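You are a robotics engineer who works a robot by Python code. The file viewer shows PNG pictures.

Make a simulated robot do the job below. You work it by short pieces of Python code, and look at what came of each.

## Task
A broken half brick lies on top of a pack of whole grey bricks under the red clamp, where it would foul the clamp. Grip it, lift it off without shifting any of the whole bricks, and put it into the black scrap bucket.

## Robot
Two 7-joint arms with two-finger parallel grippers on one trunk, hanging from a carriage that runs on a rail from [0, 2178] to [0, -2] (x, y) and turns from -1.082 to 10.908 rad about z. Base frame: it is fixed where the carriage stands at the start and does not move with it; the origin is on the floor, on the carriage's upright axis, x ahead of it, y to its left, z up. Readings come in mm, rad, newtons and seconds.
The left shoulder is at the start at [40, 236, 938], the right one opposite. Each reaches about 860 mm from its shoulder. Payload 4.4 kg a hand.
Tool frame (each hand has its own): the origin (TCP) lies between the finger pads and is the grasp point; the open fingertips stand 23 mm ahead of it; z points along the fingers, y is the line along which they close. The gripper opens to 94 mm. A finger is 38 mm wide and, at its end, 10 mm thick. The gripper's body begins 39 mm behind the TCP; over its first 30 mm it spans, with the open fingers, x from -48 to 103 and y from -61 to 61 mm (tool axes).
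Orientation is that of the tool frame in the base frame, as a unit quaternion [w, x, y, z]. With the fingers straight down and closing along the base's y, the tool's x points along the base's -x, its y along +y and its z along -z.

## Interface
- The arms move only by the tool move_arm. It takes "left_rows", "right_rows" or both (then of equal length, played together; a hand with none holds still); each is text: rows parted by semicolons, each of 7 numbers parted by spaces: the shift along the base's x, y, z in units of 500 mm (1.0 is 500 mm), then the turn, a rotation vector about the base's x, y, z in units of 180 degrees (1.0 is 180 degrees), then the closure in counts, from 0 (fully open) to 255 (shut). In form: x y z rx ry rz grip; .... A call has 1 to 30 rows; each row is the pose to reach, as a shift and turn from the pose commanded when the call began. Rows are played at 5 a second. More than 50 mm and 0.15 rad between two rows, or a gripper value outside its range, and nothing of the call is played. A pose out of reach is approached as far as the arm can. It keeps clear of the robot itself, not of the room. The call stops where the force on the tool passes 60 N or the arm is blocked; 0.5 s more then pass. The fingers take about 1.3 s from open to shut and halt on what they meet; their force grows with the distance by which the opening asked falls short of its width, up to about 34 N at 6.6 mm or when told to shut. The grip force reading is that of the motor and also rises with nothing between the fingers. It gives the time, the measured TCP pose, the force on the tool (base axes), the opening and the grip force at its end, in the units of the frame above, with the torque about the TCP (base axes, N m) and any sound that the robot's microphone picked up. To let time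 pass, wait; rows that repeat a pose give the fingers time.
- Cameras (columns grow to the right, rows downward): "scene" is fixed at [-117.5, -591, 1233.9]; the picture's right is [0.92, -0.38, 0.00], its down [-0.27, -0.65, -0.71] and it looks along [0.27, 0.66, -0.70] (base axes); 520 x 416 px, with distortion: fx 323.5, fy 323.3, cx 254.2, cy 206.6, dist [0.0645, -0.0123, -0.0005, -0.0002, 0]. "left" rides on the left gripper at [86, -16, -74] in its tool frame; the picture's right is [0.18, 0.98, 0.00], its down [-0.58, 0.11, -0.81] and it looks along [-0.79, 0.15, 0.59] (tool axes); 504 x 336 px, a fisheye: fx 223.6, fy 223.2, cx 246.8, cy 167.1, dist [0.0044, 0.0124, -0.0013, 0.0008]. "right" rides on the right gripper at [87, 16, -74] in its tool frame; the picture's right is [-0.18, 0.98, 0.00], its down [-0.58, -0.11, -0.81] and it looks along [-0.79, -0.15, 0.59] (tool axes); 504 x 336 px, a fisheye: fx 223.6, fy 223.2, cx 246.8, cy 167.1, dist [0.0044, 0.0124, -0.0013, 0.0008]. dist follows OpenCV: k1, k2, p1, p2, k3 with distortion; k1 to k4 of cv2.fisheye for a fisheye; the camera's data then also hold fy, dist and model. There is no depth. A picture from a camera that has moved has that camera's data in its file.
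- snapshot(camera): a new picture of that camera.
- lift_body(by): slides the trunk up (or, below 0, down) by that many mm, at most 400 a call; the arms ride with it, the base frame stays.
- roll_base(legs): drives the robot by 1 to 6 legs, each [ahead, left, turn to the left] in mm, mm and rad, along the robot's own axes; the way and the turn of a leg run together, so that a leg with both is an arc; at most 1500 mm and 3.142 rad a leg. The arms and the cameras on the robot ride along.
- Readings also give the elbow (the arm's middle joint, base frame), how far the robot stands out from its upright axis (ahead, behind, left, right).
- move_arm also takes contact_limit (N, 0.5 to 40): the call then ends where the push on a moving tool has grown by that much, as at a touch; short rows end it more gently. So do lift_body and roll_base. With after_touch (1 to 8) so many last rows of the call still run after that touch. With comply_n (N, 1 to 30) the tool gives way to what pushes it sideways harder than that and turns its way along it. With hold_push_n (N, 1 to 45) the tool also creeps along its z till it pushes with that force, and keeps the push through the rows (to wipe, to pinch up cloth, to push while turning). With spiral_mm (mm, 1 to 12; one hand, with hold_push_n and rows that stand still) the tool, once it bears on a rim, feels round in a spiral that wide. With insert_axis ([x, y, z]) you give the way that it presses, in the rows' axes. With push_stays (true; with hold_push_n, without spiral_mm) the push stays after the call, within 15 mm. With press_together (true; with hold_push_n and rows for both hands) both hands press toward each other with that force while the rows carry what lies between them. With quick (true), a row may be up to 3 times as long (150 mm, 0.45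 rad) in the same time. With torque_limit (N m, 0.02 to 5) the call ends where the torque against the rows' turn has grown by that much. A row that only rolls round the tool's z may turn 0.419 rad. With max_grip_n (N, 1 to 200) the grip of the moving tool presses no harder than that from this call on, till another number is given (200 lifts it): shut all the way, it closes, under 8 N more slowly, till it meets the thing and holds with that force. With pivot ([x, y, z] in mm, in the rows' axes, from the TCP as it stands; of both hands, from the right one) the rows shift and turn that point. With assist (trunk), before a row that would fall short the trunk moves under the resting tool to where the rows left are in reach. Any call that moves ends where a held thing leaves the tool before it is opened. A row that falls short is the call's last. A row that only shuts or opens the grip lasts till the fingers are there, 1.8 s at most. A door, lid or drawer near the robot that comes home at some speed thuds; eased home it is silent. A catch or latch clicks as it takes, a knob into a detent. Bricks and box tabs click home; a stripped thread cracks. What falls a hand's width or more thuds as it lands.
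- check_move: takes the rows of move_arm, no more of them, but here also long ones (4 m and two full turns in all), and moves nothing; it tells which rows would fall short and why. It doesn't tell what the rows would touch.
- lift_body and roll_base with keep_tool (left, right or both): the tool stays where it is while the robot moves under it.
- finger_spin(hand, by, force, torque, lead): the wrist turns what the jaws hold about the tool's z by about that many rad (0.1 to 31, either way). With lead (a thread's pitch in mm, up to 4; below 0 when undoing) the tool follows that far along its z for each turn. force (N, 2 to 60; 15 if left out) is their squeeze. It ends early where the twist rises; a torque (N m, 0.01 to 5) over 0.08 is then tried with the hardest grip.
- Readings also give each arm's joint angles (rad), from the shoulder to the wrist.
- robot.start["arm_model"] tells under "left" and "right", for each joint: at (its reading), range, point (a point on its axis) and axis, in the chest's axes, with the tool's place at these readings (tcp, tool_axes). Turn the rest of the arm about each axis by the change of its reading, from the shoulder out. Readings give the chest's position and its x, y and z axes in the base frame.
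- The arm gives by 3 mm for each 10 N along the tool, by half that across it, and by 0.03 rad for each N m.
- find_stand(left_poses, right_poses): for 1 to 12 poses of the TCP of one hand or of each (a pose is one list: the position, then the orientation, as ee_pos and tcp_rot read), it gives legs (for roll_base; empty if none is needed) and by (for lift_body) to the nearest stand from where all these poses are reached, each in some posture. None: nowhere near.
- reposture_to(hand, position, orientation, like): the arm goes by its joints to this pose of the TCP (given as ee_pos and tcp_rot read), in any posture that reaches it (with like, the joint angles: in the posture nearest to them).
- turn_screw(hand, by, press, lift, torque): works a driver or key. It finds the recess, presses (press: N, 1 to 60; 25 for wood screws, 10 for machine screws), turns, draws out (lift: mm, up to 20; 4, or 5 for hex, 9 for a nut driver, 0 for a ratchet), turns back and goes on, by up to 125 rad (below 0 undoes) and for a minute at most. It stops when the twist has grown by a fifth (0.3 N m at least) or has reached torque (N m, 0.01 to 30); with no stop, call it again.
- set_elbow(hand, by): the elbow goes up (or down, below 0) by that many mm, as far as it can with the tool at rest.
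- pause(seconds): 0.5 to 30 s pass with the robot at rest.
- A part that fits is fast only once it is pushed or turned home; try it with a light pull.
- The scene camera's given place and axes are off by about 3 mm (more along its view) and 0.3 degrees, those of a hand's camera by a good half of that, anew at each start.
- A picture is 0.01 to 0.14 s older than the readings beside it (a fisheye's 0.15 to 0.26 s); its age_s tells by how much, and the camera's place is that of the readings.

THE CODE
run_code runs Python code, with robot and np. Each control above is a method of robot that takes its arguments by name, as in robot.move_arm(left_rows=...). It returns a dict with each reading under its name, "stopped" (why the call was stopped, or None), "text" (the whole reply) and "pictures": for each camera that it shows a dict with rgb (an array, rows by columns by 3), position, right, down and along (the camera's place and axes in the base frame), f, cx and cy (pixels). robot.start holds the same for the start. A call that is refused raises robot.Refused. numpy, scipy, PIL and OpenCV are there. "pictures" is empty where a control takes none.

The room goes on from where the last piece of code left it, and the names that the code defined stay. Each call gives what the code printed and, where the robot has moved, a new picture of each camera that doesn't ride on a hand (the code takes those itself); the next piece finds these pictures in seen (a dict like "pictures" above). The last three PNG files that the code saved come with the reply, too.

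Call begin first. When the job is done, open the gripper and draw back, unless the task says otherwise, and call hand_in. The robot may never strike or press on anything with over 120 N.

Request:
begin()

```text
The code runs in /workdir/runs/start0.
t: 0.0
left_ee_pos: [464.7, 422.8, 640.7]
left_tcp_rot: [0.0, -0.001, 1.0, 0.0]
left_wrist_force: [0.6, -1.4, -0.1]
left_ft_torque: [0.02, -0.01, 0.01]
left_grip_width: 94.0
left_grasp_force: 0.1
left_joint angles: [0.377, 0.838, -0.243, 1.812, 0.937, -1.911, 0.361]
left_elbow: [162.3, 507.5, 710.5]
right_ee_pos: [447.3, -33.9, 580.2]
right_tcp_rot: [0.0, -0.001, 1.0, 0.0]
right_wrist_force: [1.0, 0.5, 0.3]
right_ft_torque: [-0.03, 0.0, 0.01]
right_grip_width: 94.0
right_grasp_force: 0.0
right_joint angles: [0.574, 0.185, -0.848, 1.766, 0.588, -1.981, 0.976]
right_elbow: [257.7, -278.6, 634.9]
trunk travel left (down, up): [-75.0, 695.0]
robot x, y, heading: [-4.4, -0.4, -0.0]
stands out: [514.0, 94.0, 589.0, 350.0]
chest position: [0.3, 0.8, 937.7]
chest axes: [[1.0, 0.0, 0.0], [0.0, 1.0, 0.0], [0.0, 0.0, 1.0]]
at 0 s; pictures: scene
```

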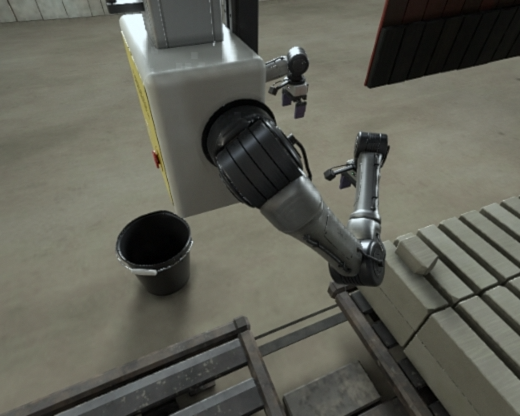

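```python
from PIL import Image
import json
print({k:(v if k not in('pictures',) else None) for k,v in robot.start.items()})
def save(p,name,s=2):
    im=Image.fromarray(p['rgb']); im=im.resize((im.width*s,im.height*s),Image.LANCZOS); im.save(name)
for c in ['scene','left','right']:
    r=robot.snapshot(camera=c)
    p=r['pictures'][c]
    print(c,{k:v for k,v in p.items() if k!='rgb'})
    save(p,c+'.png')
```

```text
{'stopped': None, 'text': 't: 0.0\nleft_ee_pos: [464.7, 422.8, 640.7]\nleft_tcp_rot: [0.0, -0.001, 1.0, 0.0]\nleft_wrist_force: [0.6, -1.4, -0.1]\nleft_ft_torque: [0.02, -0.01, 0.01]\nleft_grip_width: 94.0\nleft_grasp_force: 0.1\nleft_joint angles: [0.377, 0.838, -0.243, 1.812, 0.937, -1.911, 0.361]\nleft_elbow: [162.3, 507.5, 710.5]\nright_ee_pos: [447.3, -33.9, 580.2]\nright_tcp_rot: [0.0, -0.001, 1.0, 0.0]\nright_wrist_force: [1.0, 0.5, 0.3]\nright_ft_torque: [-0.03, 0.0, 0.01]\nright_grip_width: 94.0\nright_grasp_force: 0.0\nright_joint angles: [0.574, 0.185, -0.848, 1.766, 0.588, -1.981, 0.976]\nright_elbow: [257.7, -278.6, 634.9]\ntrunk travel left (down, up): [-75.0, 695.0]\nrobot x, y, heading: [-4.4, -0.4, -0.0]\nstands out: [514.0, 94.0, 589.0, 350.0]\nchest position: [0.3, 0.8, 937.7]\nchest axes: [[1.0, 0.0, 0.0], [0.0, 1.0, 0.0], [0.0, 0.0, 1.0]]', 't': 0.0, 'left_ee_pos': [464.7, 422.8, 640.7], 'left_tcp_rot': [0.0, -0.001, 1.0, 0.0], 'left_wrist_force': [0.6, -1.4, -0.1], 'left_ft_torque': [0.02, -0.01, 0.01], 'left_grip_width': 94.0, 'left_grasp_force': 0.1, 'left_joint angles': [0.377, 0.838, -0.243, 1.812, 0.937, -1.911, 0.361], 'left_elbow': [162.3, 507.5, 710.5], 'right_ee_pos': [447.3, -33.9, 580.2], 'right_tcp_rot': [0.0, -0.001, 1.0, 0.0], 'right_wrist_force': [1.0, 0.5, 0.3], 'right_ft_torque': [-0.03, 0.0, 0.01], 'right_grip_width':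 94.0, 'right_grasp_force': 0.0, 'right_joint angles': [0.574, 0.185, -0.848, 1.766, 0.588, -1.981, 0.976], 'right_elbow': [257.7, -278.6, 634.9], 'trunk travel left (down, up)': [-75.0, 695.0], 'robot x, y, heading': [-4.4, -0.4, -0.0], 'stands out': [514.0, 94.0, 589.0, 350.0], 'chest position': [0.3, 0.8, 937.7], 'chest axes': [[1.0, 0.0, 0.0], [0.0, 1.0, 0.0], [0.0, 0.0, 1.0]], 'pictures': None, 'arm_model': {'left': {'at': [0.37664, 0.83793, -0.24208, 1.8113, 0.93654, -1.91148, 0.36093], 'range': [[-1.15192, 2.96706], [-0.40143, 2.56563], [-2.56563, 2.56563], [0.03491, 2.51327], [-2.86234, 2.86234], [-2.00713, 2.00713], [-3.00197, 3.00197]], 'point': [[40.0, 161.4, 0.0], [40.0, 234.4, 0.0], [67.6, 317.9, -69.9], [162.4, 507.7, -227.0], [269.0, 494.4, -209.6], [464.2, 420.8, -135.7], [464.1, 420.8, -190.7]], 'axis': [[0.0, -1.0, 0.0], [0.9299, 0.0, 0.3678], [-0.2461, -0.7433, 0.6221], [0.0425, -0.6494, -0.7592], [-0.8818, 0.3328, -0.3341], [-0.3531, -0.9356, 0.0], [0.0002, 0.0, 1.0]], 'slides': [False, False, False, False, False, False, False], 'tcp': [464.1, 420.8, -297.7], 'tool_axes': [[-1.0, -0.0001, 0.0002], [-0.0001, 1.0, 0.0], [-0.0002, 0.0, -1.0]]}, 'right': {'at': [0.57474, 0.18448, -0.8484, 1.76592, 0.58887, -1.98147, 0.97512], 'range': [[-1.15192, 2.96706], [-0.40143, 2.56563], [-2.56563, 2.56563], [0.03491, 2.51327], [-2.86234, 2.86234], [-2.00713, 2.00713], [-3.00197, 3.00197]], 'point': [[40.0, -161.4, 0.0], [40.0, -234.3, 0.0], [100.0, -255.0, -92.7], [259.8, -280.0, -301.3], [333.6, -202.1, -283.6], [447.4, -34.1, -195.2], [447.4, -34.1, -250.2]], 'axis': [[0.0, -1.0, 0.0], [-0.8393, 0.0, -0.5437], [0.5344, -0.1835, -0.8251], [0.5638, -0.6499, 0.5097], [0.5142, 0.7591, 0.3992], [0.8278, -0.561, 0.0005], [0.0004, -0.0003, -1.0]], 'slides': [False, False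, False, False, False, False, False], 'tcp': [447.5, -34.1, -357.2], 'tool_axes': [[-1.0, -0.0001, -0.0004], [-0.0001, 1.0, -0.0003], [0.0004, -0.0003, -1.0]]}}}
scene {'position': array([-117.5, -591. , 1233.9]), 'right': array([ 0.9238, -0.3828,  0.    ]), 'down': array([-0.2689, -0.649 , -0.7117]), 'along': array([ 0.2724,  0.6575, -0.7025]), 'f': 323.5, 'cx': 254.2, 'cy': 206.6, 'fy': 323.3, 'dist': array([ 0.0645, -0.0123, -0.0005, -0.0002,  0.    ]), 'model': 'radial', 'age_s': 0.103}
left {'position': array([376.6, 404.4, 714.3]), 'right': array([-0.183 ,  0.9831, -0.    ]), 'down': array([0.5821, 0.1083, 0.8059]), 'along': array([ 0.7923,  0.1475, -0.592 ]), 'f': 223.6, 'cx': 246.8, 'cy': 167.1, 'fy': 223.2, 'dist': array([ 0.0044,  0.0124, -0.0013,  0.0008]), 'model': 'fisheye', 'age_s': 0.225}
right {'position': array([359.2, -16. , 655.4]), 'right': array([ 0.1834,  0.983 , -0.0014]), 'down': array([ 0.5808, -0.1073,  0.8069]), 'along': array([ 0.793 , -0.1488, -0.5907]), 'f': 223.6, 'cx': 246.8, 'cy': 167.1, 'fy': 223.2, 'dist': array([ 0.0044,  0.0124, -0.0013,  0.0008]), 'model': 'fisheye', 'age_s': 0.201}
at 0 s; pictures: scene.png, left.png, right.png
```

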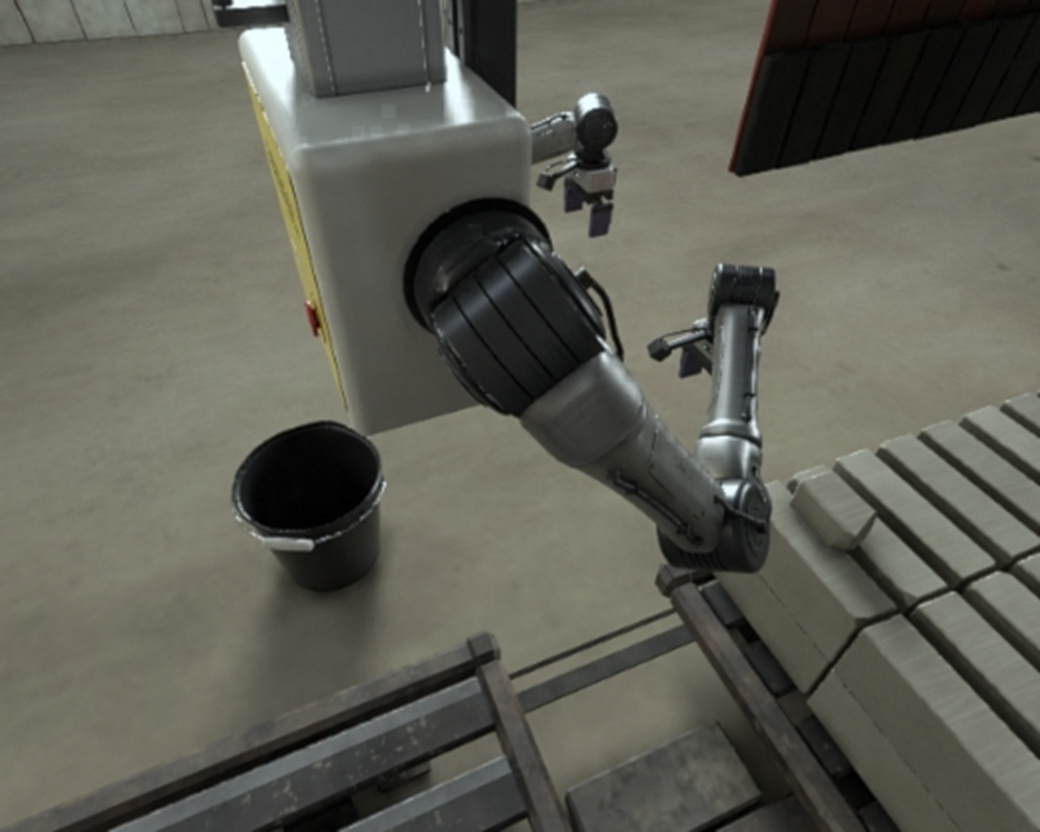

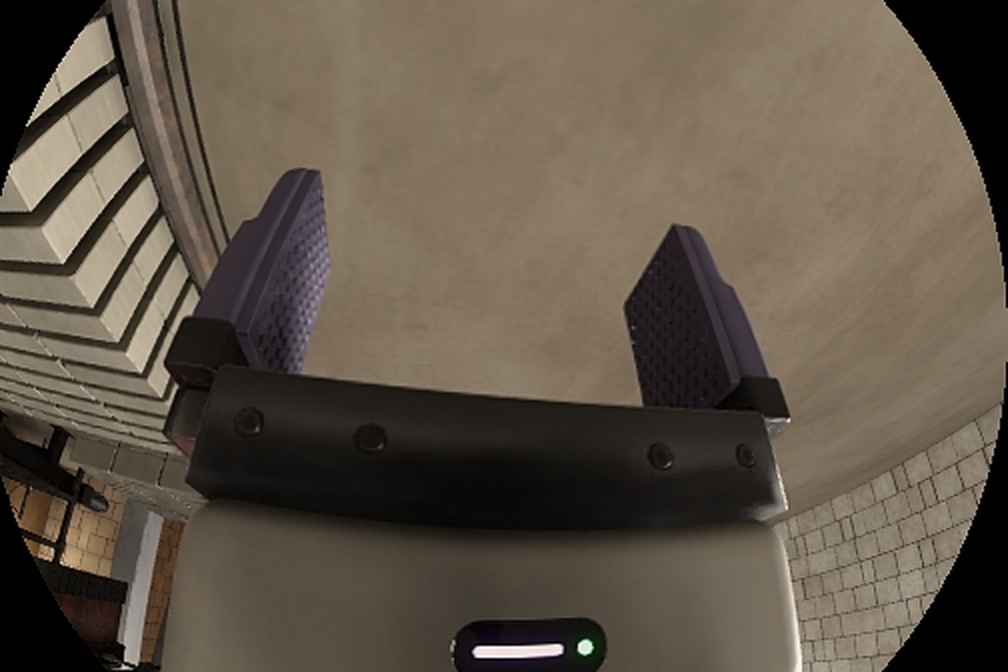

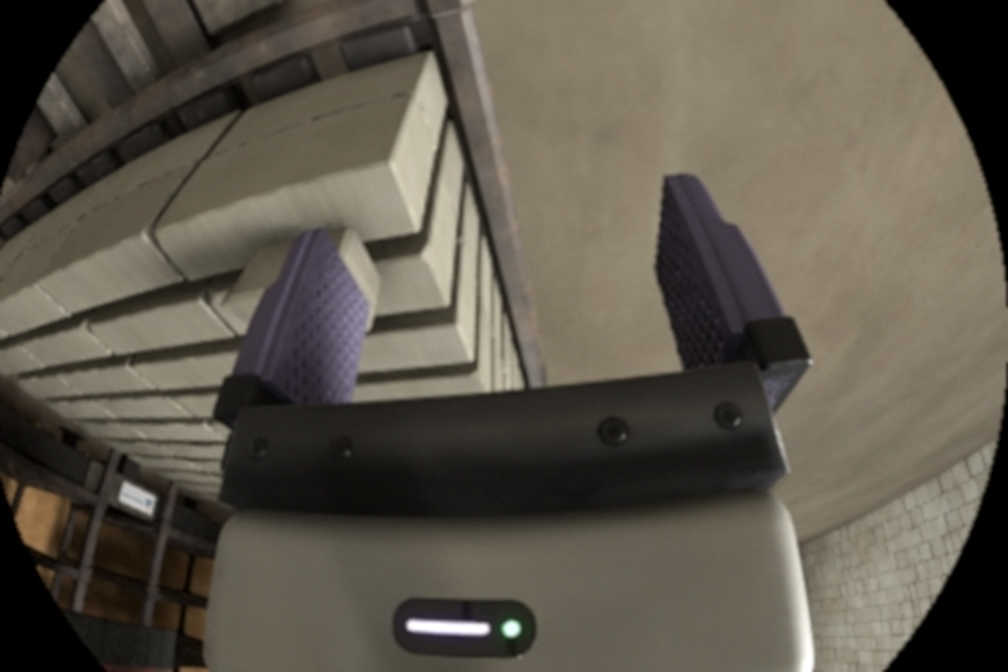

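```python
import cv2
from scipy.spatial.transform import Rotation as Rot
np.set_printoptions(precision=3,suppress=True,linewidth=150)
def KD(p):
    return np.array([[p['f'],0,p['cx']],[0,p.get('fy',p['f']),p['cy']],[0,0,1.]]), np.array(p['dist'],float)
def ray(p,u,v):
    K,D=KD(p); pt=np.array([[[u,v]]],float)
    if p['model']=='fisheye':
        x=(u-K[0,2])/K[0,0]; y=(v-K[1,2])/K[1,1]; td=np.hypot(x,y); t=td
        for _ in range(30):
            t=td/(1+D[0]*t**2+D[1]*t**4+D[2]*t**6+D[3]*t**8)
        d=np.array([np.sin(t)*x/td,np.sin(t)*y/td,np.cos(t)])
    else:
        n=cv2.undistortPoints(pt,K,D)[0,0]; d=np.array([n[0],n[1],1.])
    w=d[0]*p['right']+d[1]*p['down']+d[2]*p['along']
    return np.array(p['position'],float),w/np.linalg.norm(w)
def proj(p,X):
    K,D=KD(p); X=np.atleast_2d(np.array(X,float))-p['position']
    c=np.stack([X@p['right'],X@p['down'],X@p['along']],1)
    if p['model']=='fisheye':
        r=np.hypot(c[:,0],c[:,1]); t=np.arctan2(r,c[:,2]); td=t*(1+D[0]*t**2+D[1]*t**4+D[2]*t**6+D[3]*t**8)
        return np.stack([K[0,0]*td*c[:,0]/r+K[0,2],K[1,1]*td*c[:,1]/r+K[1,2]],1)
    return cv2.projectPoints(c,np.zeros(3),np.zeros(3),K,D)[0][:,0]
def onz(p,u,v,z):
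    o,d=ray(p,u,v); return o+d*(z-o[2])/d[2]
def tri(*obs):
    A=np.zeros((3,3));b=np.zeros(3);rs=[ray(*o) for o in obs]
    for o,d in rs:
        M=np.eye(3)-np.outer(d,d);A+=M;b+=M@o
    X=np.linalg.solve(A,b)
    return X,[round(float(np.linalg.norm(np.cross(X-o,d))),1) for o,d in rs]
def crop(p,box,s,name,grid=10,gain=1.0,pts=None):
    from PIL import ImageDraw
    a=np.clip(p['rgb'].astype(float)*gain,0,255).astype(np.uint8)
    im=Image.fromarray(a).crop(box); im=im.resize((im.width*s,im.height*s),Image.BICUBIC)
    d=ImageDraw.Draw(im)
    if grid:
        for u in range((box[0]//grid+1)*grid,box[2],grid):
            x=(u-box[0]+.5)*s; d.line([x,0,x,6],fill=(255,255,0)); d.text((x-8,8),str(u),fill=(255,255,0))
        for v in range((box[1]//grid+1)*grid,box[3],grid):
            y=(v-box[1]+.5)*s; d.line([0,y,6,y],fill=(255,255,0)); d.text((8,y-5),str(v),fill=(255,255,0))
    if pts is not None:
        for u,v in pts:
            x=(u-box[0]+.5)*s;y=(v-box[1]+.5)*s; d.ellipse([x-3,y-3,x+3,y+3],outline=(255,0,0))
    im.save(name)
def snap(c): return robot.snapshot(camera=c)['pictures'][c]
S0=snap('scene');R0=snap('right');L0=snap('left')
crop(S0,(360,190,520,350),6,'a.png')
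crop(R0,(60,10,260,200),5,'b.png')
```

```text
at 0 s; pictures: a.png, b.png
```

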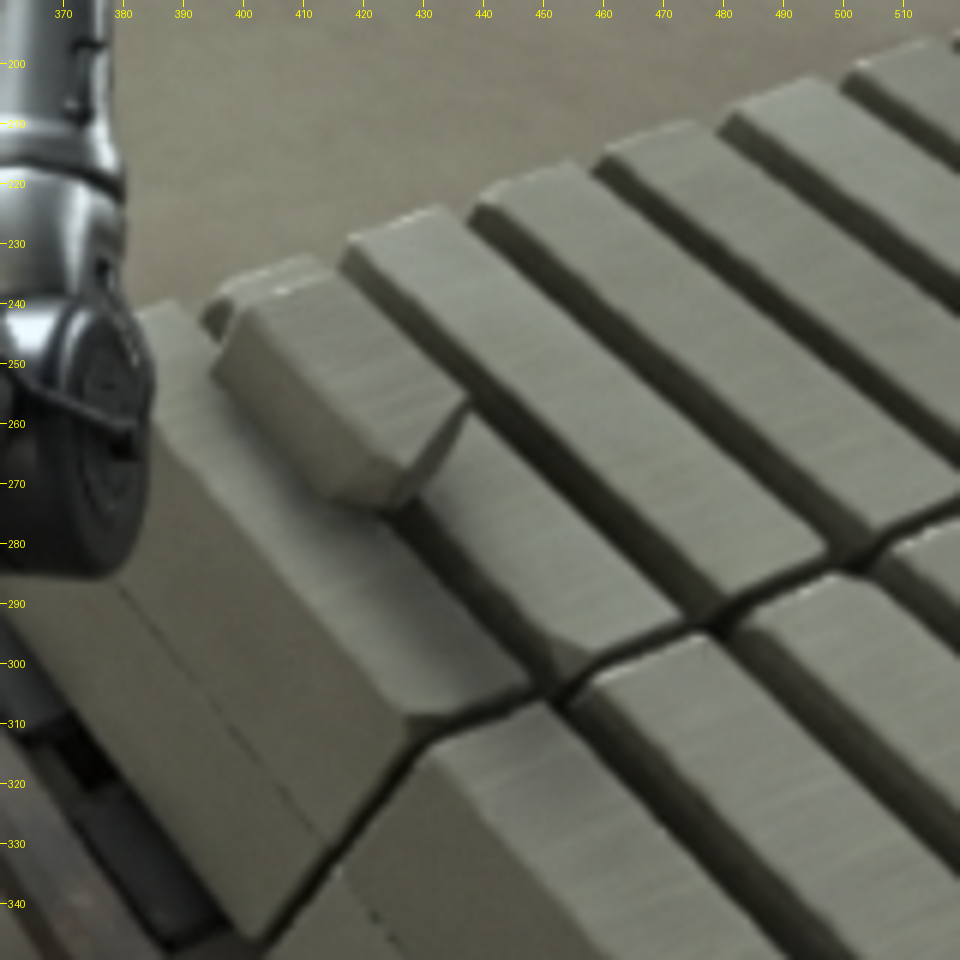

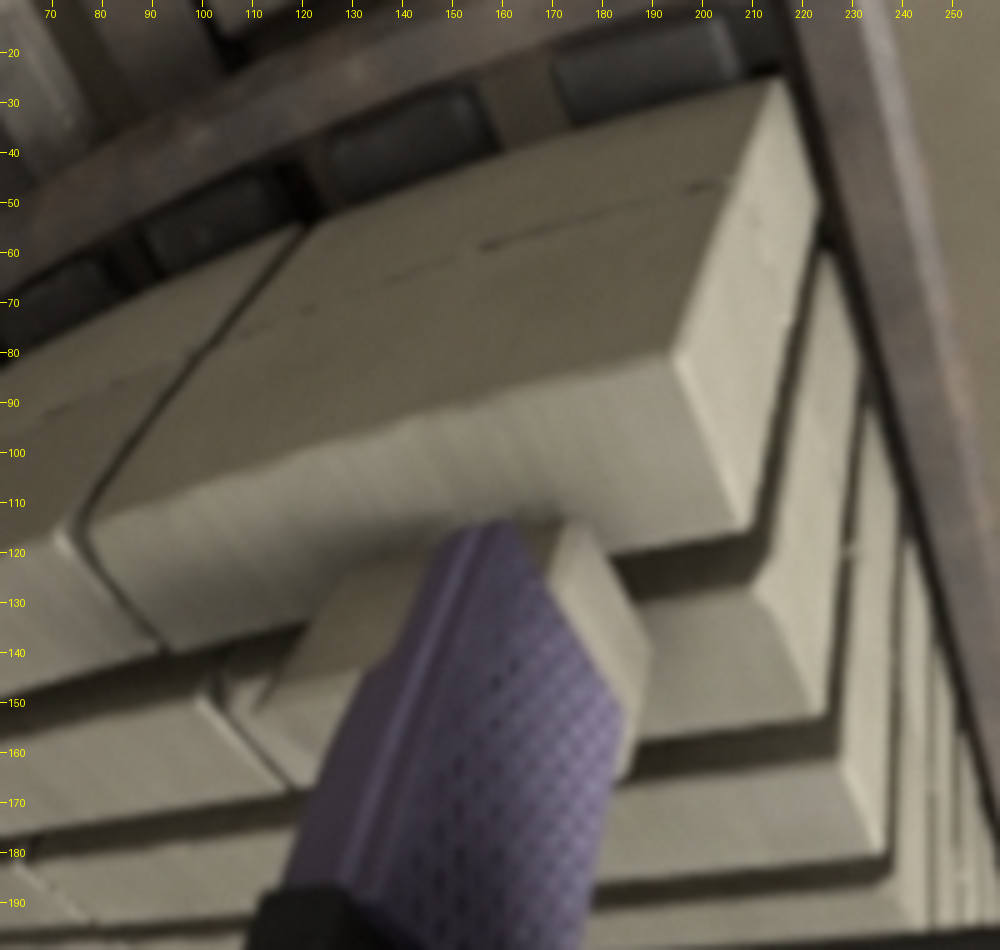

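```python
print(tri((S0,428,309),(R0,77,116)))
print(tri((S0,402,346),(R0,122,55)))
print(tri((S0,448,303),(R0,94,140)))
print(tri((S0,389,240),(R0,209,115)))
print(tri((S0,472,292),(R0,120,167)))
print(tri((S0,432,224),(R0,236,180)))
print('half',tri((S0,395,251),(R0,175,114)),tri((S0,400,240),(R0,168,128)),tri((S0,427,268),(R0,111,152)))
for z in (400,440,480):
    print(z,[onz(S0,u,v,z).round() for u,v in [(400,240),(414,236),(438,256),(427,268)]])
print('clamp')
for uv in [(367,87),(520,57),(387,0)]:
    o,d=ray(S0,*uv); print(uv,d,[ (o+d*t).round() for t in (600,800,1000,1200)])
print('bucket')
for z in (0,200,250,300): print(z,onz(S0,154,240,z),onz(S0,117,245,z),onz(S0,191,235,z),onz(S0,164,293,z))
crop(S0,(340,0,520,110),5,'a.png',gain=2)
crop(S0,(100,190,220,310),7,'b.png',gain=1.5)
```

```text
(array([ 501.961, -357.736,  389.473]), [1.8, 1.8])
(array([ 498.922, -362.933,  155.892]), [1.5, 1.5])
(array([ 566.011, -363.82 ,  390.723]), [2.3, 2.3])
(array([ 569.724, -116.359,  386.111]), [2.4, 2.4])
(array([ 658.148, -361.06 ,  389.566]), [3.8, 3.8])
(array([ 749.426, -114.377,  391.423]), [3.9, 3.9])
half (array([ 549.822, -165.246,  394.254]), [1.6, 1.6]) (array([ 546.446, -162.247,  440.439]), [5.8, 5.8]) (array([ 551.673, -274.353,  448.345]), [3.4, 3.4])
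400 [array([ 588., -138.,  400.]), array([ 642., -142.,  400.]), array([ 652., -234.,  400.]), array([ 588., -256.,  400.])]
440 [array([ 554., -160.,  440.]), array([ 606., -163.,  440.]), array([ 615., -251.,  440.]), array([ 554., -272.,  440.])]
480 [array([ 521., -182.,  480.]), array([ 569., -185.,  480.]), array([ 578., -268.,  480.]), array([ 520., -288.,  480.])]
clamp
(367, 87) [ 0.615  0.682 -0.396] [array([ 251., -182.,  996.]), array([374., -46., 917.]), array([497.,  91., 837.]), array([620., 227., 758.])]
(520, 57) [ 0.83   0.478 -0.288] [array([ 381., -304., 1061.]), array([ 547., -209., 1004.]), array([ 713., -113.,  946.]), array([879., -18., 889.])]
(387, 0) [ 0.65   0.73  -0.211] [array([ 272., -153., 1107.]), array([ 402.,   -7., 1065.]), array([ 532.,  139., 1023.]), array([662., 286., 981.])]
bucket
0 [-180.231  536.403    0.   ] [-347.246  573.181    0.   ] [ -6.353 498.273   0.   ] [-192.395  227.862    0.   ]
200 [-170.063  353.665  200.   ] [-310.007  384.481  200.   ] [-24.369 321.716 200.   ] [-180.255   95.135  200.   ]
250 [-167.521  307.98   250.   ] [-300.697  337.306  250.   ] [-28.873 277.576 250.   ] [-177.22    61.953  250.   ]
300 [-164.979  262.296  300.   ] [-291.387  290.132  300.   ] [-33.377 233.437 300.   ] [-174.186   28.771  300.   ]
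at 0 s; pictures: a.png, b.png
```

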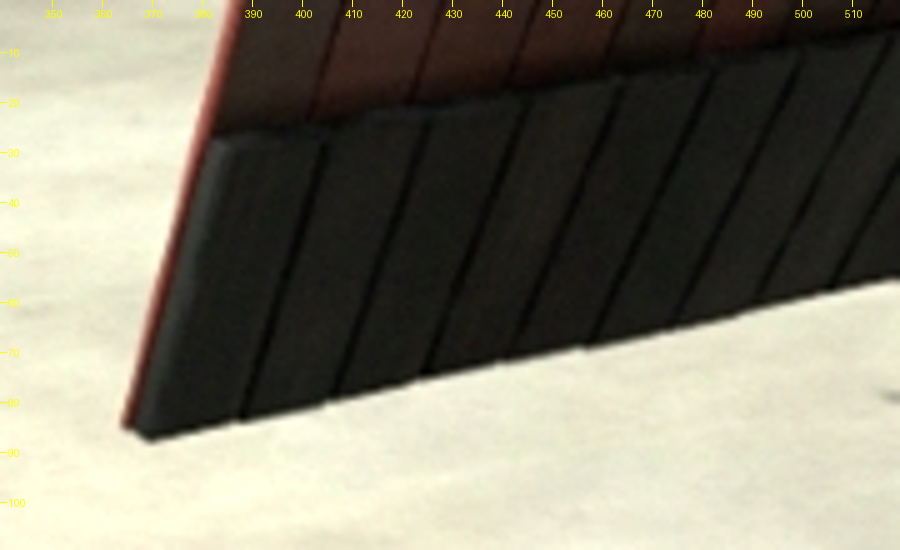

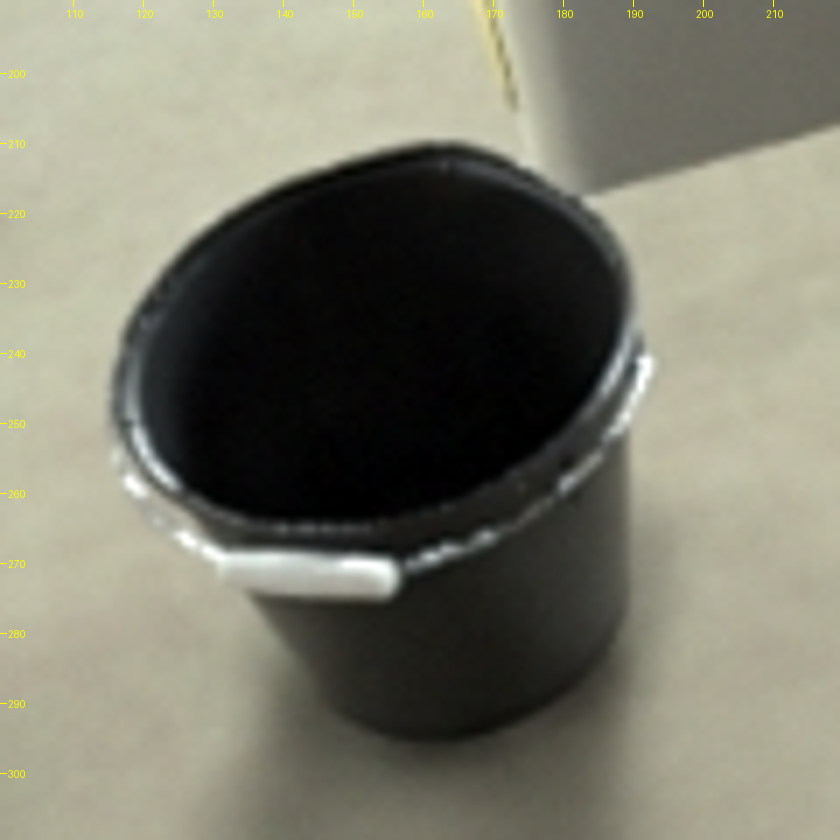

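```python
last=dict(robot.start)
def upd(r):
    for k,v in r.items():
        if k not in('pictures','text'): last[k]=v
    return r
def q2R(q): return Rot.from_quat([q[1],q[2],q[3],q[0]])
def R2q(R):
    q=R.as_quat(); return [float(q[3]),float(q[0]),float(q[1]),float(q[2])]
def pose(h): return np.array(last[h+'_ee_pos'],float), q2R(last[h+'_tcp_rot'])
DOWN=Rot.from_quat([0,1,0,0])
def ori(yaw=0,pitch=0,roll=0):
    # pitch>0: fingers lean toward heading; yaw about base z
    return Rot.from_euler('z',yaw,degrees=True)*Rot.from_euler('y',-pitch,degrees=True)*Rot.from_euler('x',roll,degrees=True)*DOWN
grip={'left':0,'right':0}
def mkrows(h,P,R=None,g=None,step=30,astep=0.1,hold=1):
    p0,R0_=pose(h); P=p0 if P is None else np.array(P,float)
    rv=np.zeros(3) if R is None else (R*R0_.inv()).as_rotvec()
    d=P-p0; n=int(max(1,np.ceil(np.linalg.norm(d)/step),np.ceil(np.linalg.norm(rv)/astep)))
    g=grip[h] if g is None else g
    rows=[' '.join('%.5f'%x for x in list(d*f/500)+list(rv*f/np.pi))+' %d'%g for f in list(np.arange(1,n+1)/n)+[1]*hold]
    assert len(rows)<=30,len(rows)
    return '; '.join(rows)
def brief(r,h):
    print('t',r.get('t'),'stopped',r['stopped'],{k.replace(h+'_',''):r[k] for k in r if k.startswith(h+'_')})
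def go(h,P,R=None,g=None,step=30,astep=0.1,hold=1,**kw):
    r=upd(robot.move_arm(**{h+'_rows':mkrows(h,P,R,g,step,astep,hold)},**kw))
    if g is not None: grip[h]=g
    brief(r,h); return r
def chk(h,P,R=None):
    r=robot.check_move(**{h+'_rows':mkrows(h,P,R)}); print(r['text'])
chk('left',[430,423,640],ori(-60,40))
chk('left',[400,450,640],ori(-45,40))
```

```text
every row is in reach
every row is in reach
at 0 s; pictures: scene
```

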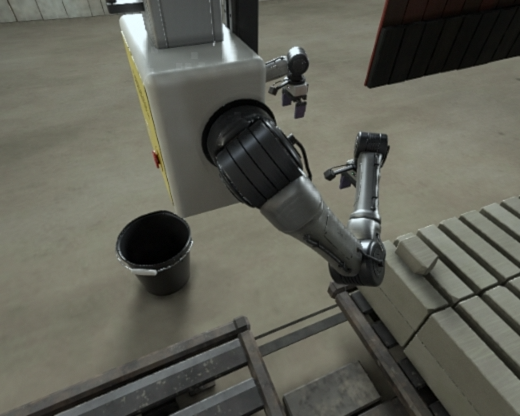

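```python
r=go('left',[430,423,640],ori(-60,40))
L1=snap('left'); print({k:v for k,v in L1.items() if k!='rgb'})
Image.fromarray(L1['rgb'][::-1,::-1]).resize((1008,672),Image.LANCZOS).save('a.png')
```

```text
t 3.3 stopped None {'ee_pos': [429.4, 421.7, 639.4], 'tcp_rot': [0.295, 0.472, 0.813, -0.169], 'wrist_force': [-0.3, 0.7, 0.2], 'ft_torque': [0.0, 0.04, 0.01], 'grip_width': 94.0, 'grasp_force': 0.0, 'joint angles': [-0.08, 0.965, 0.105, 1.862, 1.522, -1.285, -0.901], 'elbow': [54.1, 545.1, 724.3]}
{'position': array([358.7, 510.2, 641. ]), 'right': array([ 0.782,  0.612, -0.116]), 'down': array([0.056, 0.116, 0.992]), 'along': array([ 0.621, -0.782,  0.056]), 'f': 223.6, 'cx': 246.8, 'cy': 167.1, 'fy': 223.2, 'dist': array([ 0.004,  0.012, -0.001,  0.001]), 'model': 'fisheye', 'age_s': 0.227}
at 3 s; pictures: scene, a.png
```

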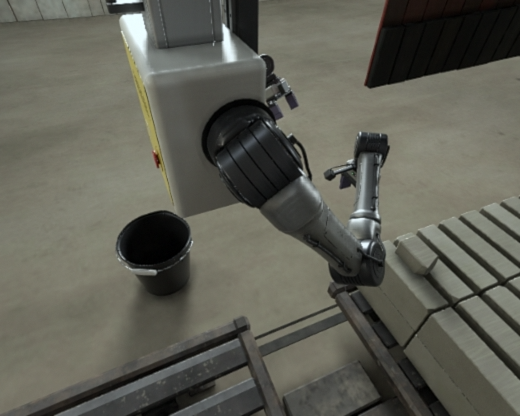

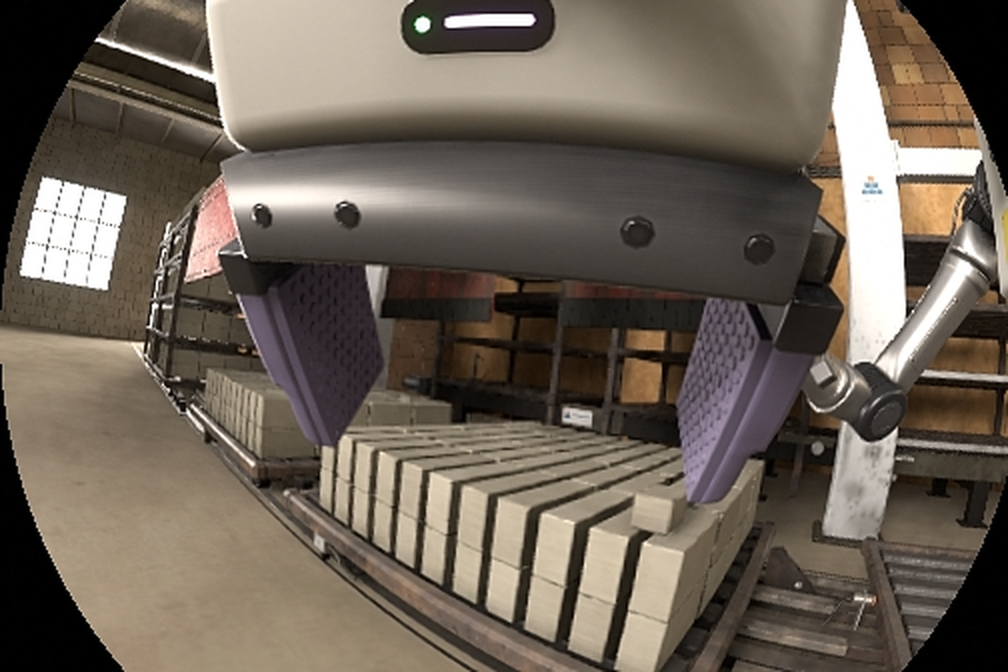

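```python
chk('left',[430,423,640],ori(-65,80))
r=go('left',[430,423,640],ori(-65,80))
L2=snap('left'); print({k:v for k,v in L2.items() if k!='rgb'})
Image.fromarray(L2['rgb'][::-1,::-1]).resize((1008,672),Image.LANCZOS).save('a.png')
```

```text
every row is in reach
t 5.3 stopped None {'ee_pos': [430.7, 423.2, 640.1], 'tcp_rot': [0.543, 0.411, 0.645, -0.347], 'wrist_force': [0.0, -0.3, 0.0], 'ft_torque': [0.01, 0.01, 0.0], 'grip_width': 94.0, 'grasp_force': 0.1, 'joint angles': [-0.068, 0.67, 0.304, 1.587, 2.033, -1.393, -1.4], 'elbow': [47.5, 476.4, 648.9]}
{'position': array([377.9, 494. , 566.7]), 'right': array([ 0.877,  0.443, -0.185]), 'down': array([-0.192,  0.677,  0.711]), 'along': array([ 0.44 , -0.588,  0.679]), 'f': 223.6, 'cx': 246.8, 'cy': 167.1, 'fy': 223.2, 'dist': array([ 0.004,  0.012, -0.001,  0.001]), 'model': 'fisheye', 'age_s': 0.238}
at 5 s; pictures: scene, a.png
```

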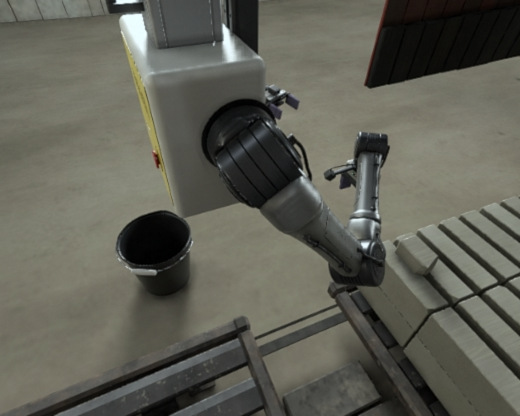

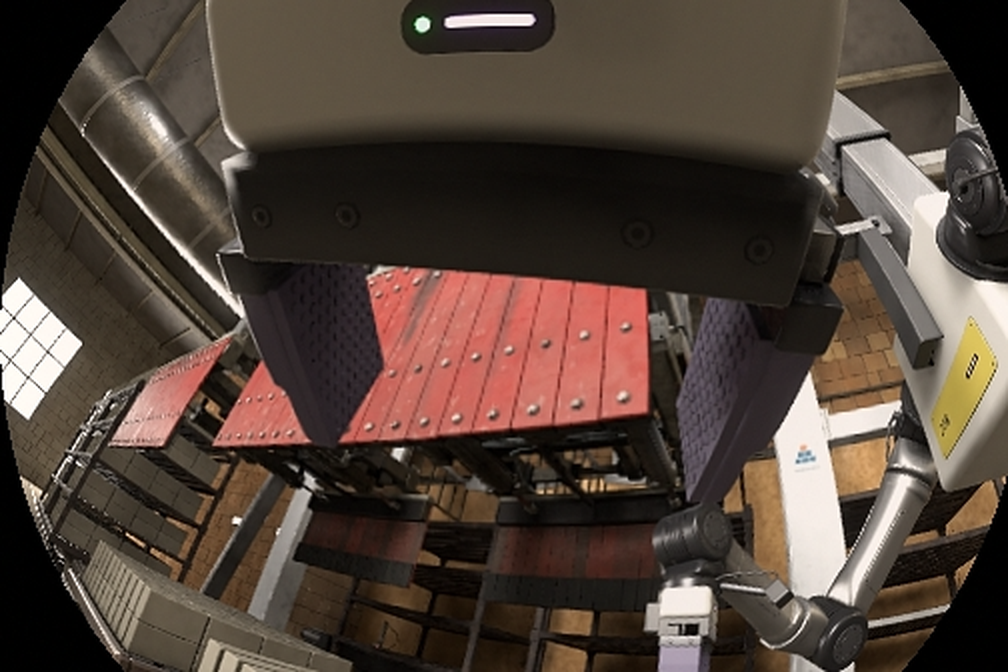

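```python
def fl(x,y): return (503-(x/2-.25),335-(y/2-.25))
print('clamp corner',tri((S0,364.5,85),(L2,*fl(648,414))))
for xy in [(430,438),(215,446),(480,602),(650,610),(410,585),(295,560)]:
    o,d=ray(L2,*fl(*xy)); print(xy,d,onz(L2,*fl(*xy),860).round())
print('wrist top', [onz(S0,372,133,z) for z in (780,800,820)])
def flipped(p): 
    return p
crop(L1,(140,50,220,110),12,'a.png',grid=5)
```

```text
clamp corner (array([474.345,  79.823, 856.771]), [5.0, 5.0])
(430, 438) [ 0.624 -0.634  0.457] [779.  87. 860.]
(215, 446) [ 0.912 -0.33   0.244] [1473.   98.  860.]
(480, 602) [ 0.531 -0.834  0.151] [ 1408. -1122.   860.]
(650, 610) [ 0.202 -0.963  0.178] [  711. -1093.   860.]
(410, 585) [ 0.652 -0.743  0.149] [1665. -972.  860.]
(295, 560) [ 0.818 -0.565  0.112] [2516. -983.  860.]
wrist top [array([439.521, -33.882, 780.   ]), array([414.977, -58.43 , 800.   ]), array([390.433, -82.979, 820.   ])]
at 5 s; pictures: a.png
```

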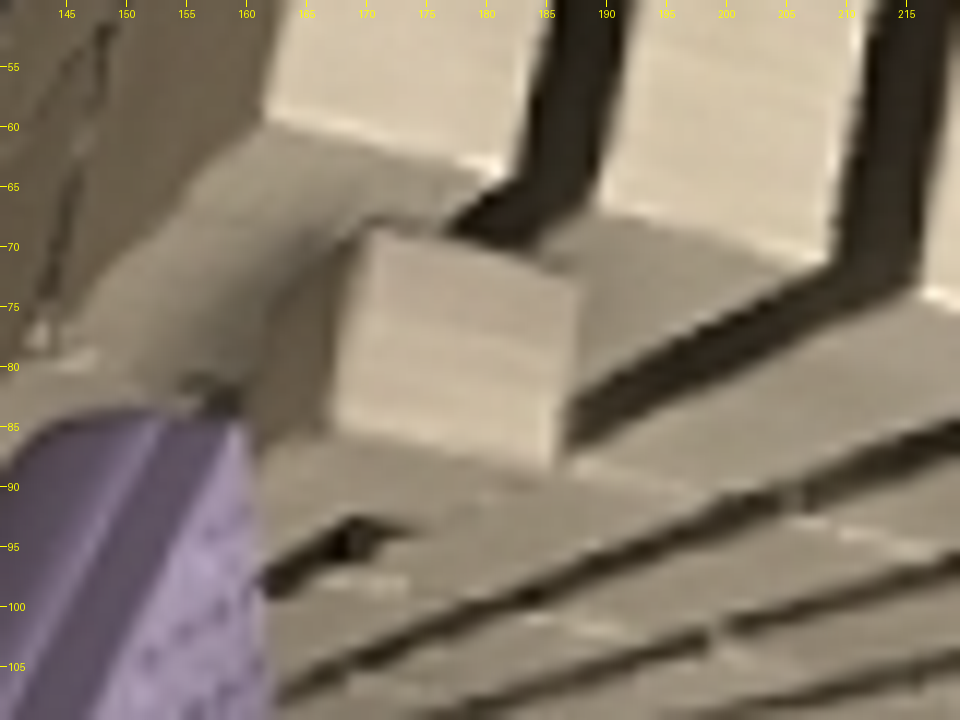

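```python
print('nb',tri((S0,395,251),(R0,175,114),(L1,170.3,68.5)))
print('nt',tri((S0,400,240),(L1,167,85.7)))
print('ft',tri((S0,414.5,235.5),(L1,185.7,88.5)),tri((R0,185,165),(L1,185.7,88.5)))
print('fb',tri((R0,190,139),(L1,187.5,73.5)), onz(L1,187.5,73.5,390))
print('pack',tri((S0,389,240),(R0,209,115),(L1,181.5,64.5)),tri((R0,195,81),(L1,161.5,59.3)))
chk('right',[540,-215,560],ori(0,0))
chk('right',[580,-215,560],ori(90,0))
chk('right',[580,-215,560],ori(-90,0))
```

```text
nb (array([ 546.686, -165.487,  396.601]), [1.3, 3.3, 2.5])
nt (array([ 543.846, -167.166,  453.714]), [0.7, 0.7])
ft (array([ 605.405, -165.167,  448.136]), [3.2, 3.2]) (array([ 606.627, -159.937,  452.681]), [1.2, 1.2])
fb (array([ 603.301, -158.903,  401.33 ]), [0.7, 0.7]) [ 613.839 -189.164  390.   ]
pack (array([ 565.013, -117.208,  391.346]), [2.8, 3.9, 2.0]) (array([ 499.828, -113.943,  394.708]), [2.2, 2.2])
every row is in reach
every row is in reach
every row is in reach
at 5 s; pictures: scene
```

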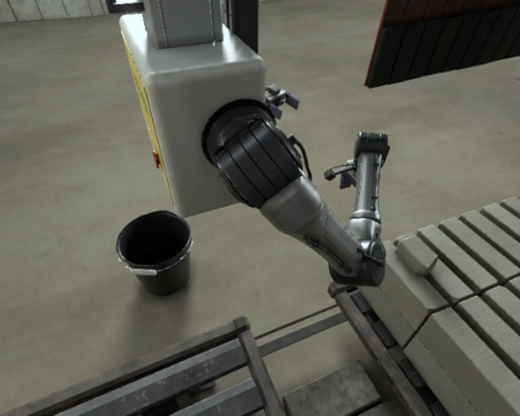

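```python
r=go('right',[530,-215,560],ori(0,0))
R1=snap('right'); save(R1,'a.png')
```

```text
t 7.5 stopped None {'ee_pos': [529.8, -213.0, 560.1], 'tcp_rot': [0.0, -0.001, 1.0, 0.0], 'wrist_force': [0.2, 0.6, 0.0], 'ft_torque': [-0.02, -0.01, 0.01], 'grip_width': 94.0, 'grasp_force': 0.0, 'joint angles': [0.707, 0.557, -0.864, 1.588, 0.864, -1.7, 0.721], 'elbow': [270.1, -409.3, 697.9]}
at 8 s; pictures: scene, a.png
```

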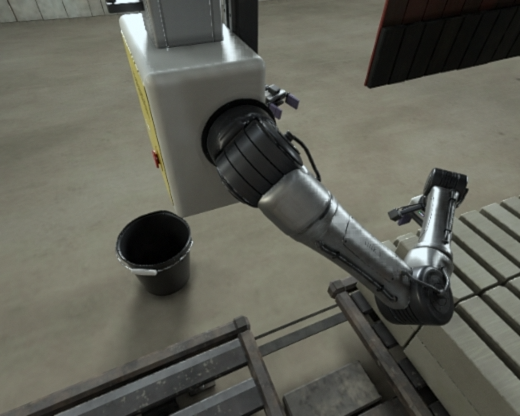

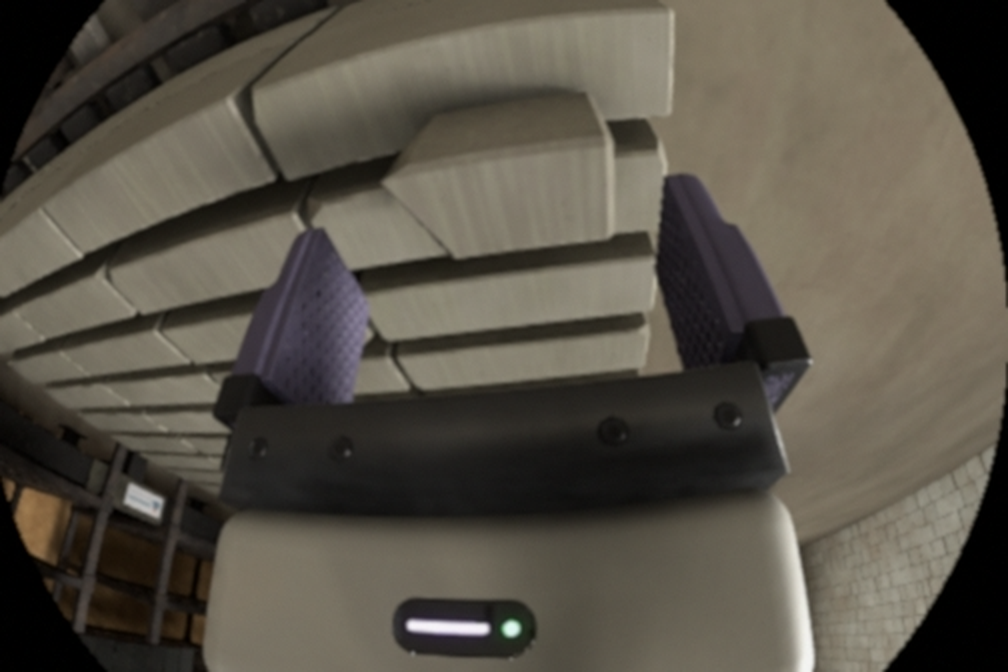

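```python
crop(R1,(180,35,320,140),7,'a.png',gain=1.4)
r=go('right',[577,-225,550],ori(90,0))
R2=snap('right'); save(R2,'b.png')
```

```text
t 11.3 stopped None {'ee_pos': [577.8, -225.0, 549.3], 'tcp_rot': [-0.002, -0.705, 0.71, 0.0], 'wrist_force': [-0.3, 0.6, 0.3], 'ft_torque': [0.06, 0.0, 0.0], 'grip_width': 94.0, 'grasp_force': 0.2, 'joint angles': [0.911, 0.562, -1.114, 1.361, 1.025, -1.52, -0.88], 'elbow': [309.3, -408.2, 746.1]}
at 11 s; pictures: scene, a.png, b.png
```

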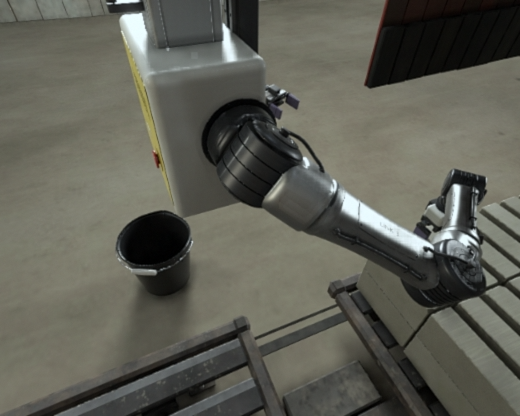

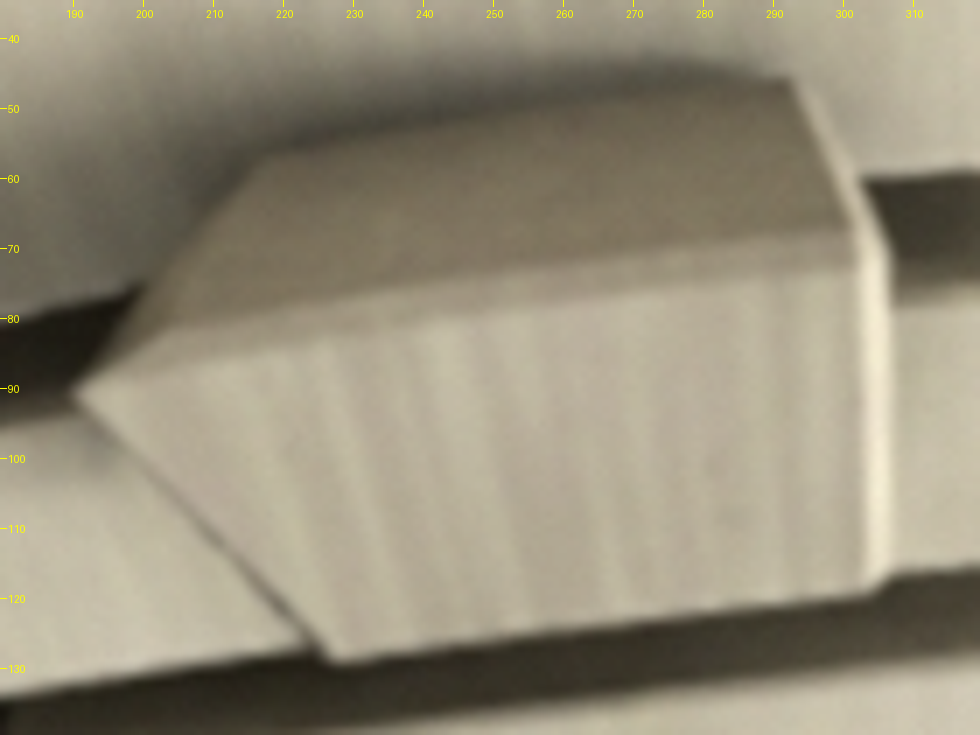

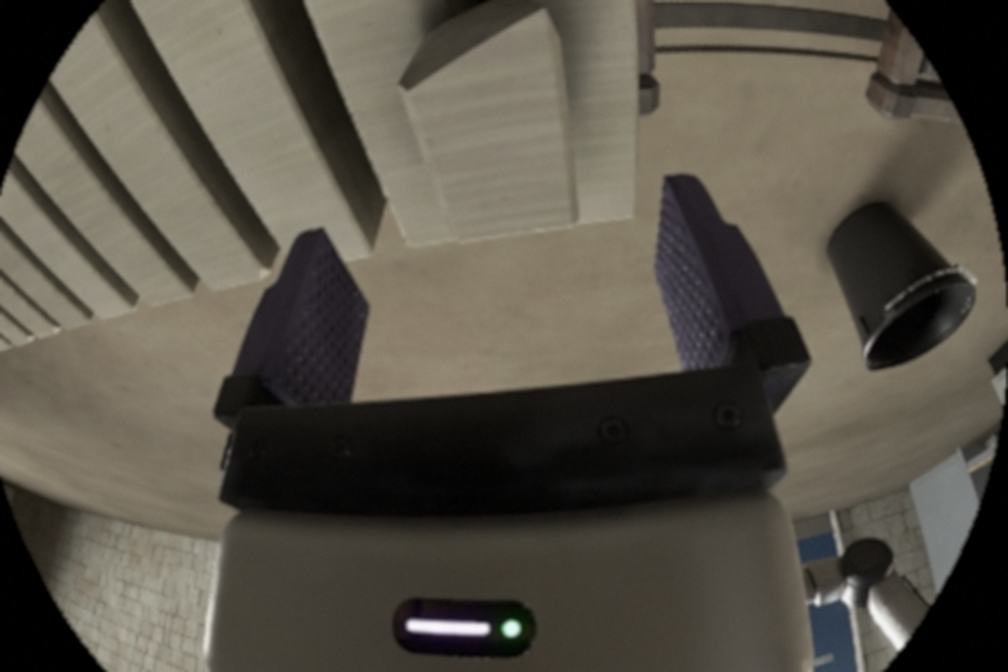

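```python
crop(R2,(185,0,325,135),7,'a.png',gain=1.5)
print('A',tri((R1,190,91),(R2,272,5),(S0,427,268)))
print('B',tri((R1,227,129),(R2,203,46),(S0,438,256)))
print('C',tri((R1,303,119),(R2,229,120)))
print('D',tri((R1,302,73),(R2,286,112)))
for z in (445,450):
    print(z,[onz(R1,*uv,z).round(1) for uv in [(190,91),(227,129),(303,119),(302,73)]])
    print(z,[onz(R2,*uv,z).round(1) for uv in [(272,5),(203,46),(229,120),(286,112)]])
print([onz(R1,*uv,391).round(1) for uv in [(217,57),(292,46)]])
```

```text
A (array([ 548.943, -273.393,  451.411]), [3.5, 3.0, 4.0])
B (array([ 607.397, -251.384,  452.389]), [2.6, 3.4, 4.6])
C (array([ 605.219, -167.491,  457.233]), [0.6, 0.6])
D (array([ 548.367, -167.552,  457.422]), [0.7, 0.7])
445 [array([ 556.8, -277.5,  445. ]), array([ 617.7, -253.7,  445. ]), array([ 617.1, -165. ,  445. ]), array([ 556.4, -165. ,  445. ])]
445 [array([ 547.7, -269. ,  445. ]), array([ 609. , -245.2,  445. ]), array([ 608.1, -157.7,  445. ]), array([ 547.1, -157.7,  445. ])]
450 [array([ 553.8, -275.4,  450. ]), array([ 613.1, -252.2,  450. ]), array([ 612.5, -165.9,  450. ]), array([ 553.4, -165.8,  450. ])]
450 [array([ 548. , -270.1,  450. ]), array([ 607.6, -247. ,  450. ]), array([ 606.8, -162. ,  450. ]), array([ 547.5, -161.9,  450. ])]
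[array([ 549.9, -252.6,  391. ]), array([ 550.5, -165.6,  391. ])]
at 11 s; pictures: a.png
```

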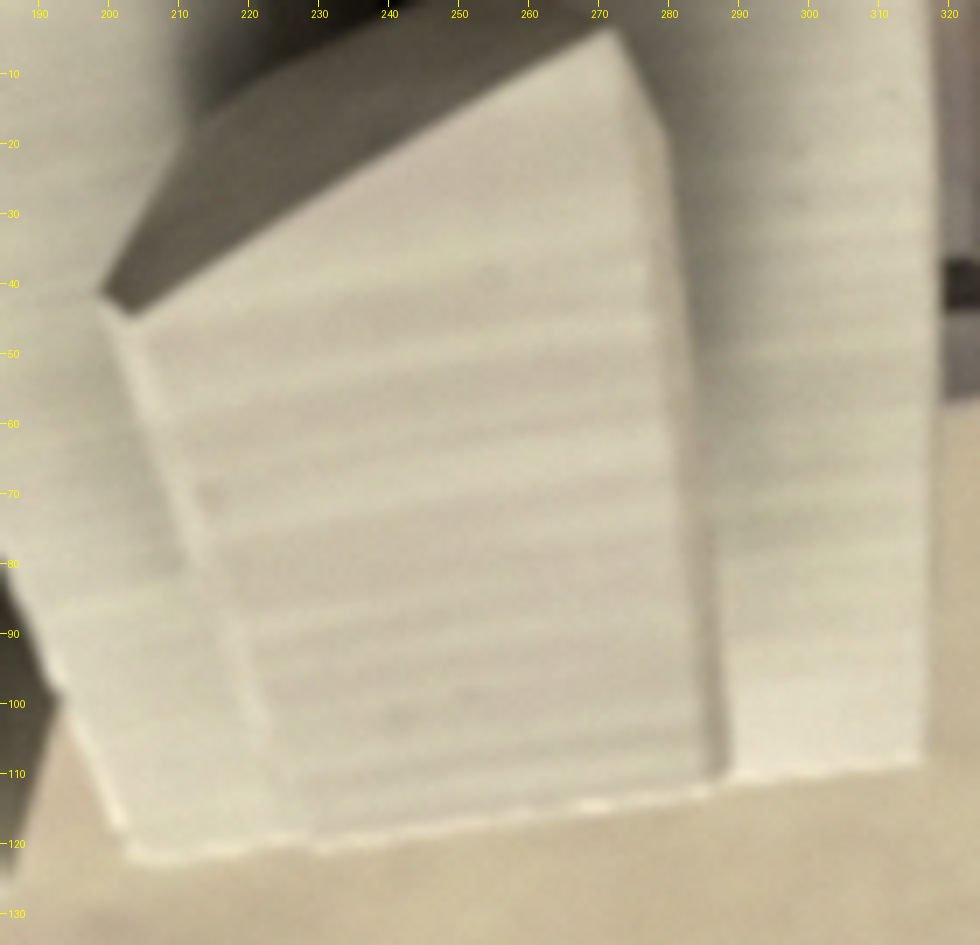

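```python
r=go('right',[577.5,-211,490],ori(90,0),step=15,contact_limit=8)
R3=snap('right')
pts=proj(R3,[[549,-273,453],[607,-251,453],[606,-167,456],[548,-167,456]])
crop(R3,(80,0,420,220),3,'a.png',grid=20,gain=1.3,pts=pts)
L3=snap('left')
```

```text
t 14.3 stopped None {'ee_pos': [575.8, -213.2, 490.8], 'tcp_rot': [-0.002, 0.708, -0.706, 0.001], 'wrist_force': [0.8, 0.3, 0.2], 'ft_torque': [-0.02, -0.03, 0.0], 'grip_width': 94.0, 'grasp_force': 0.0, 'joint angles': [0.853, 0.494, -1.14, 1.234, 0.972, -1.407, -0.92], 'elbow': [307.6, -384.1, 720.7]}
at 14 s; pictures: scene, a.png
```

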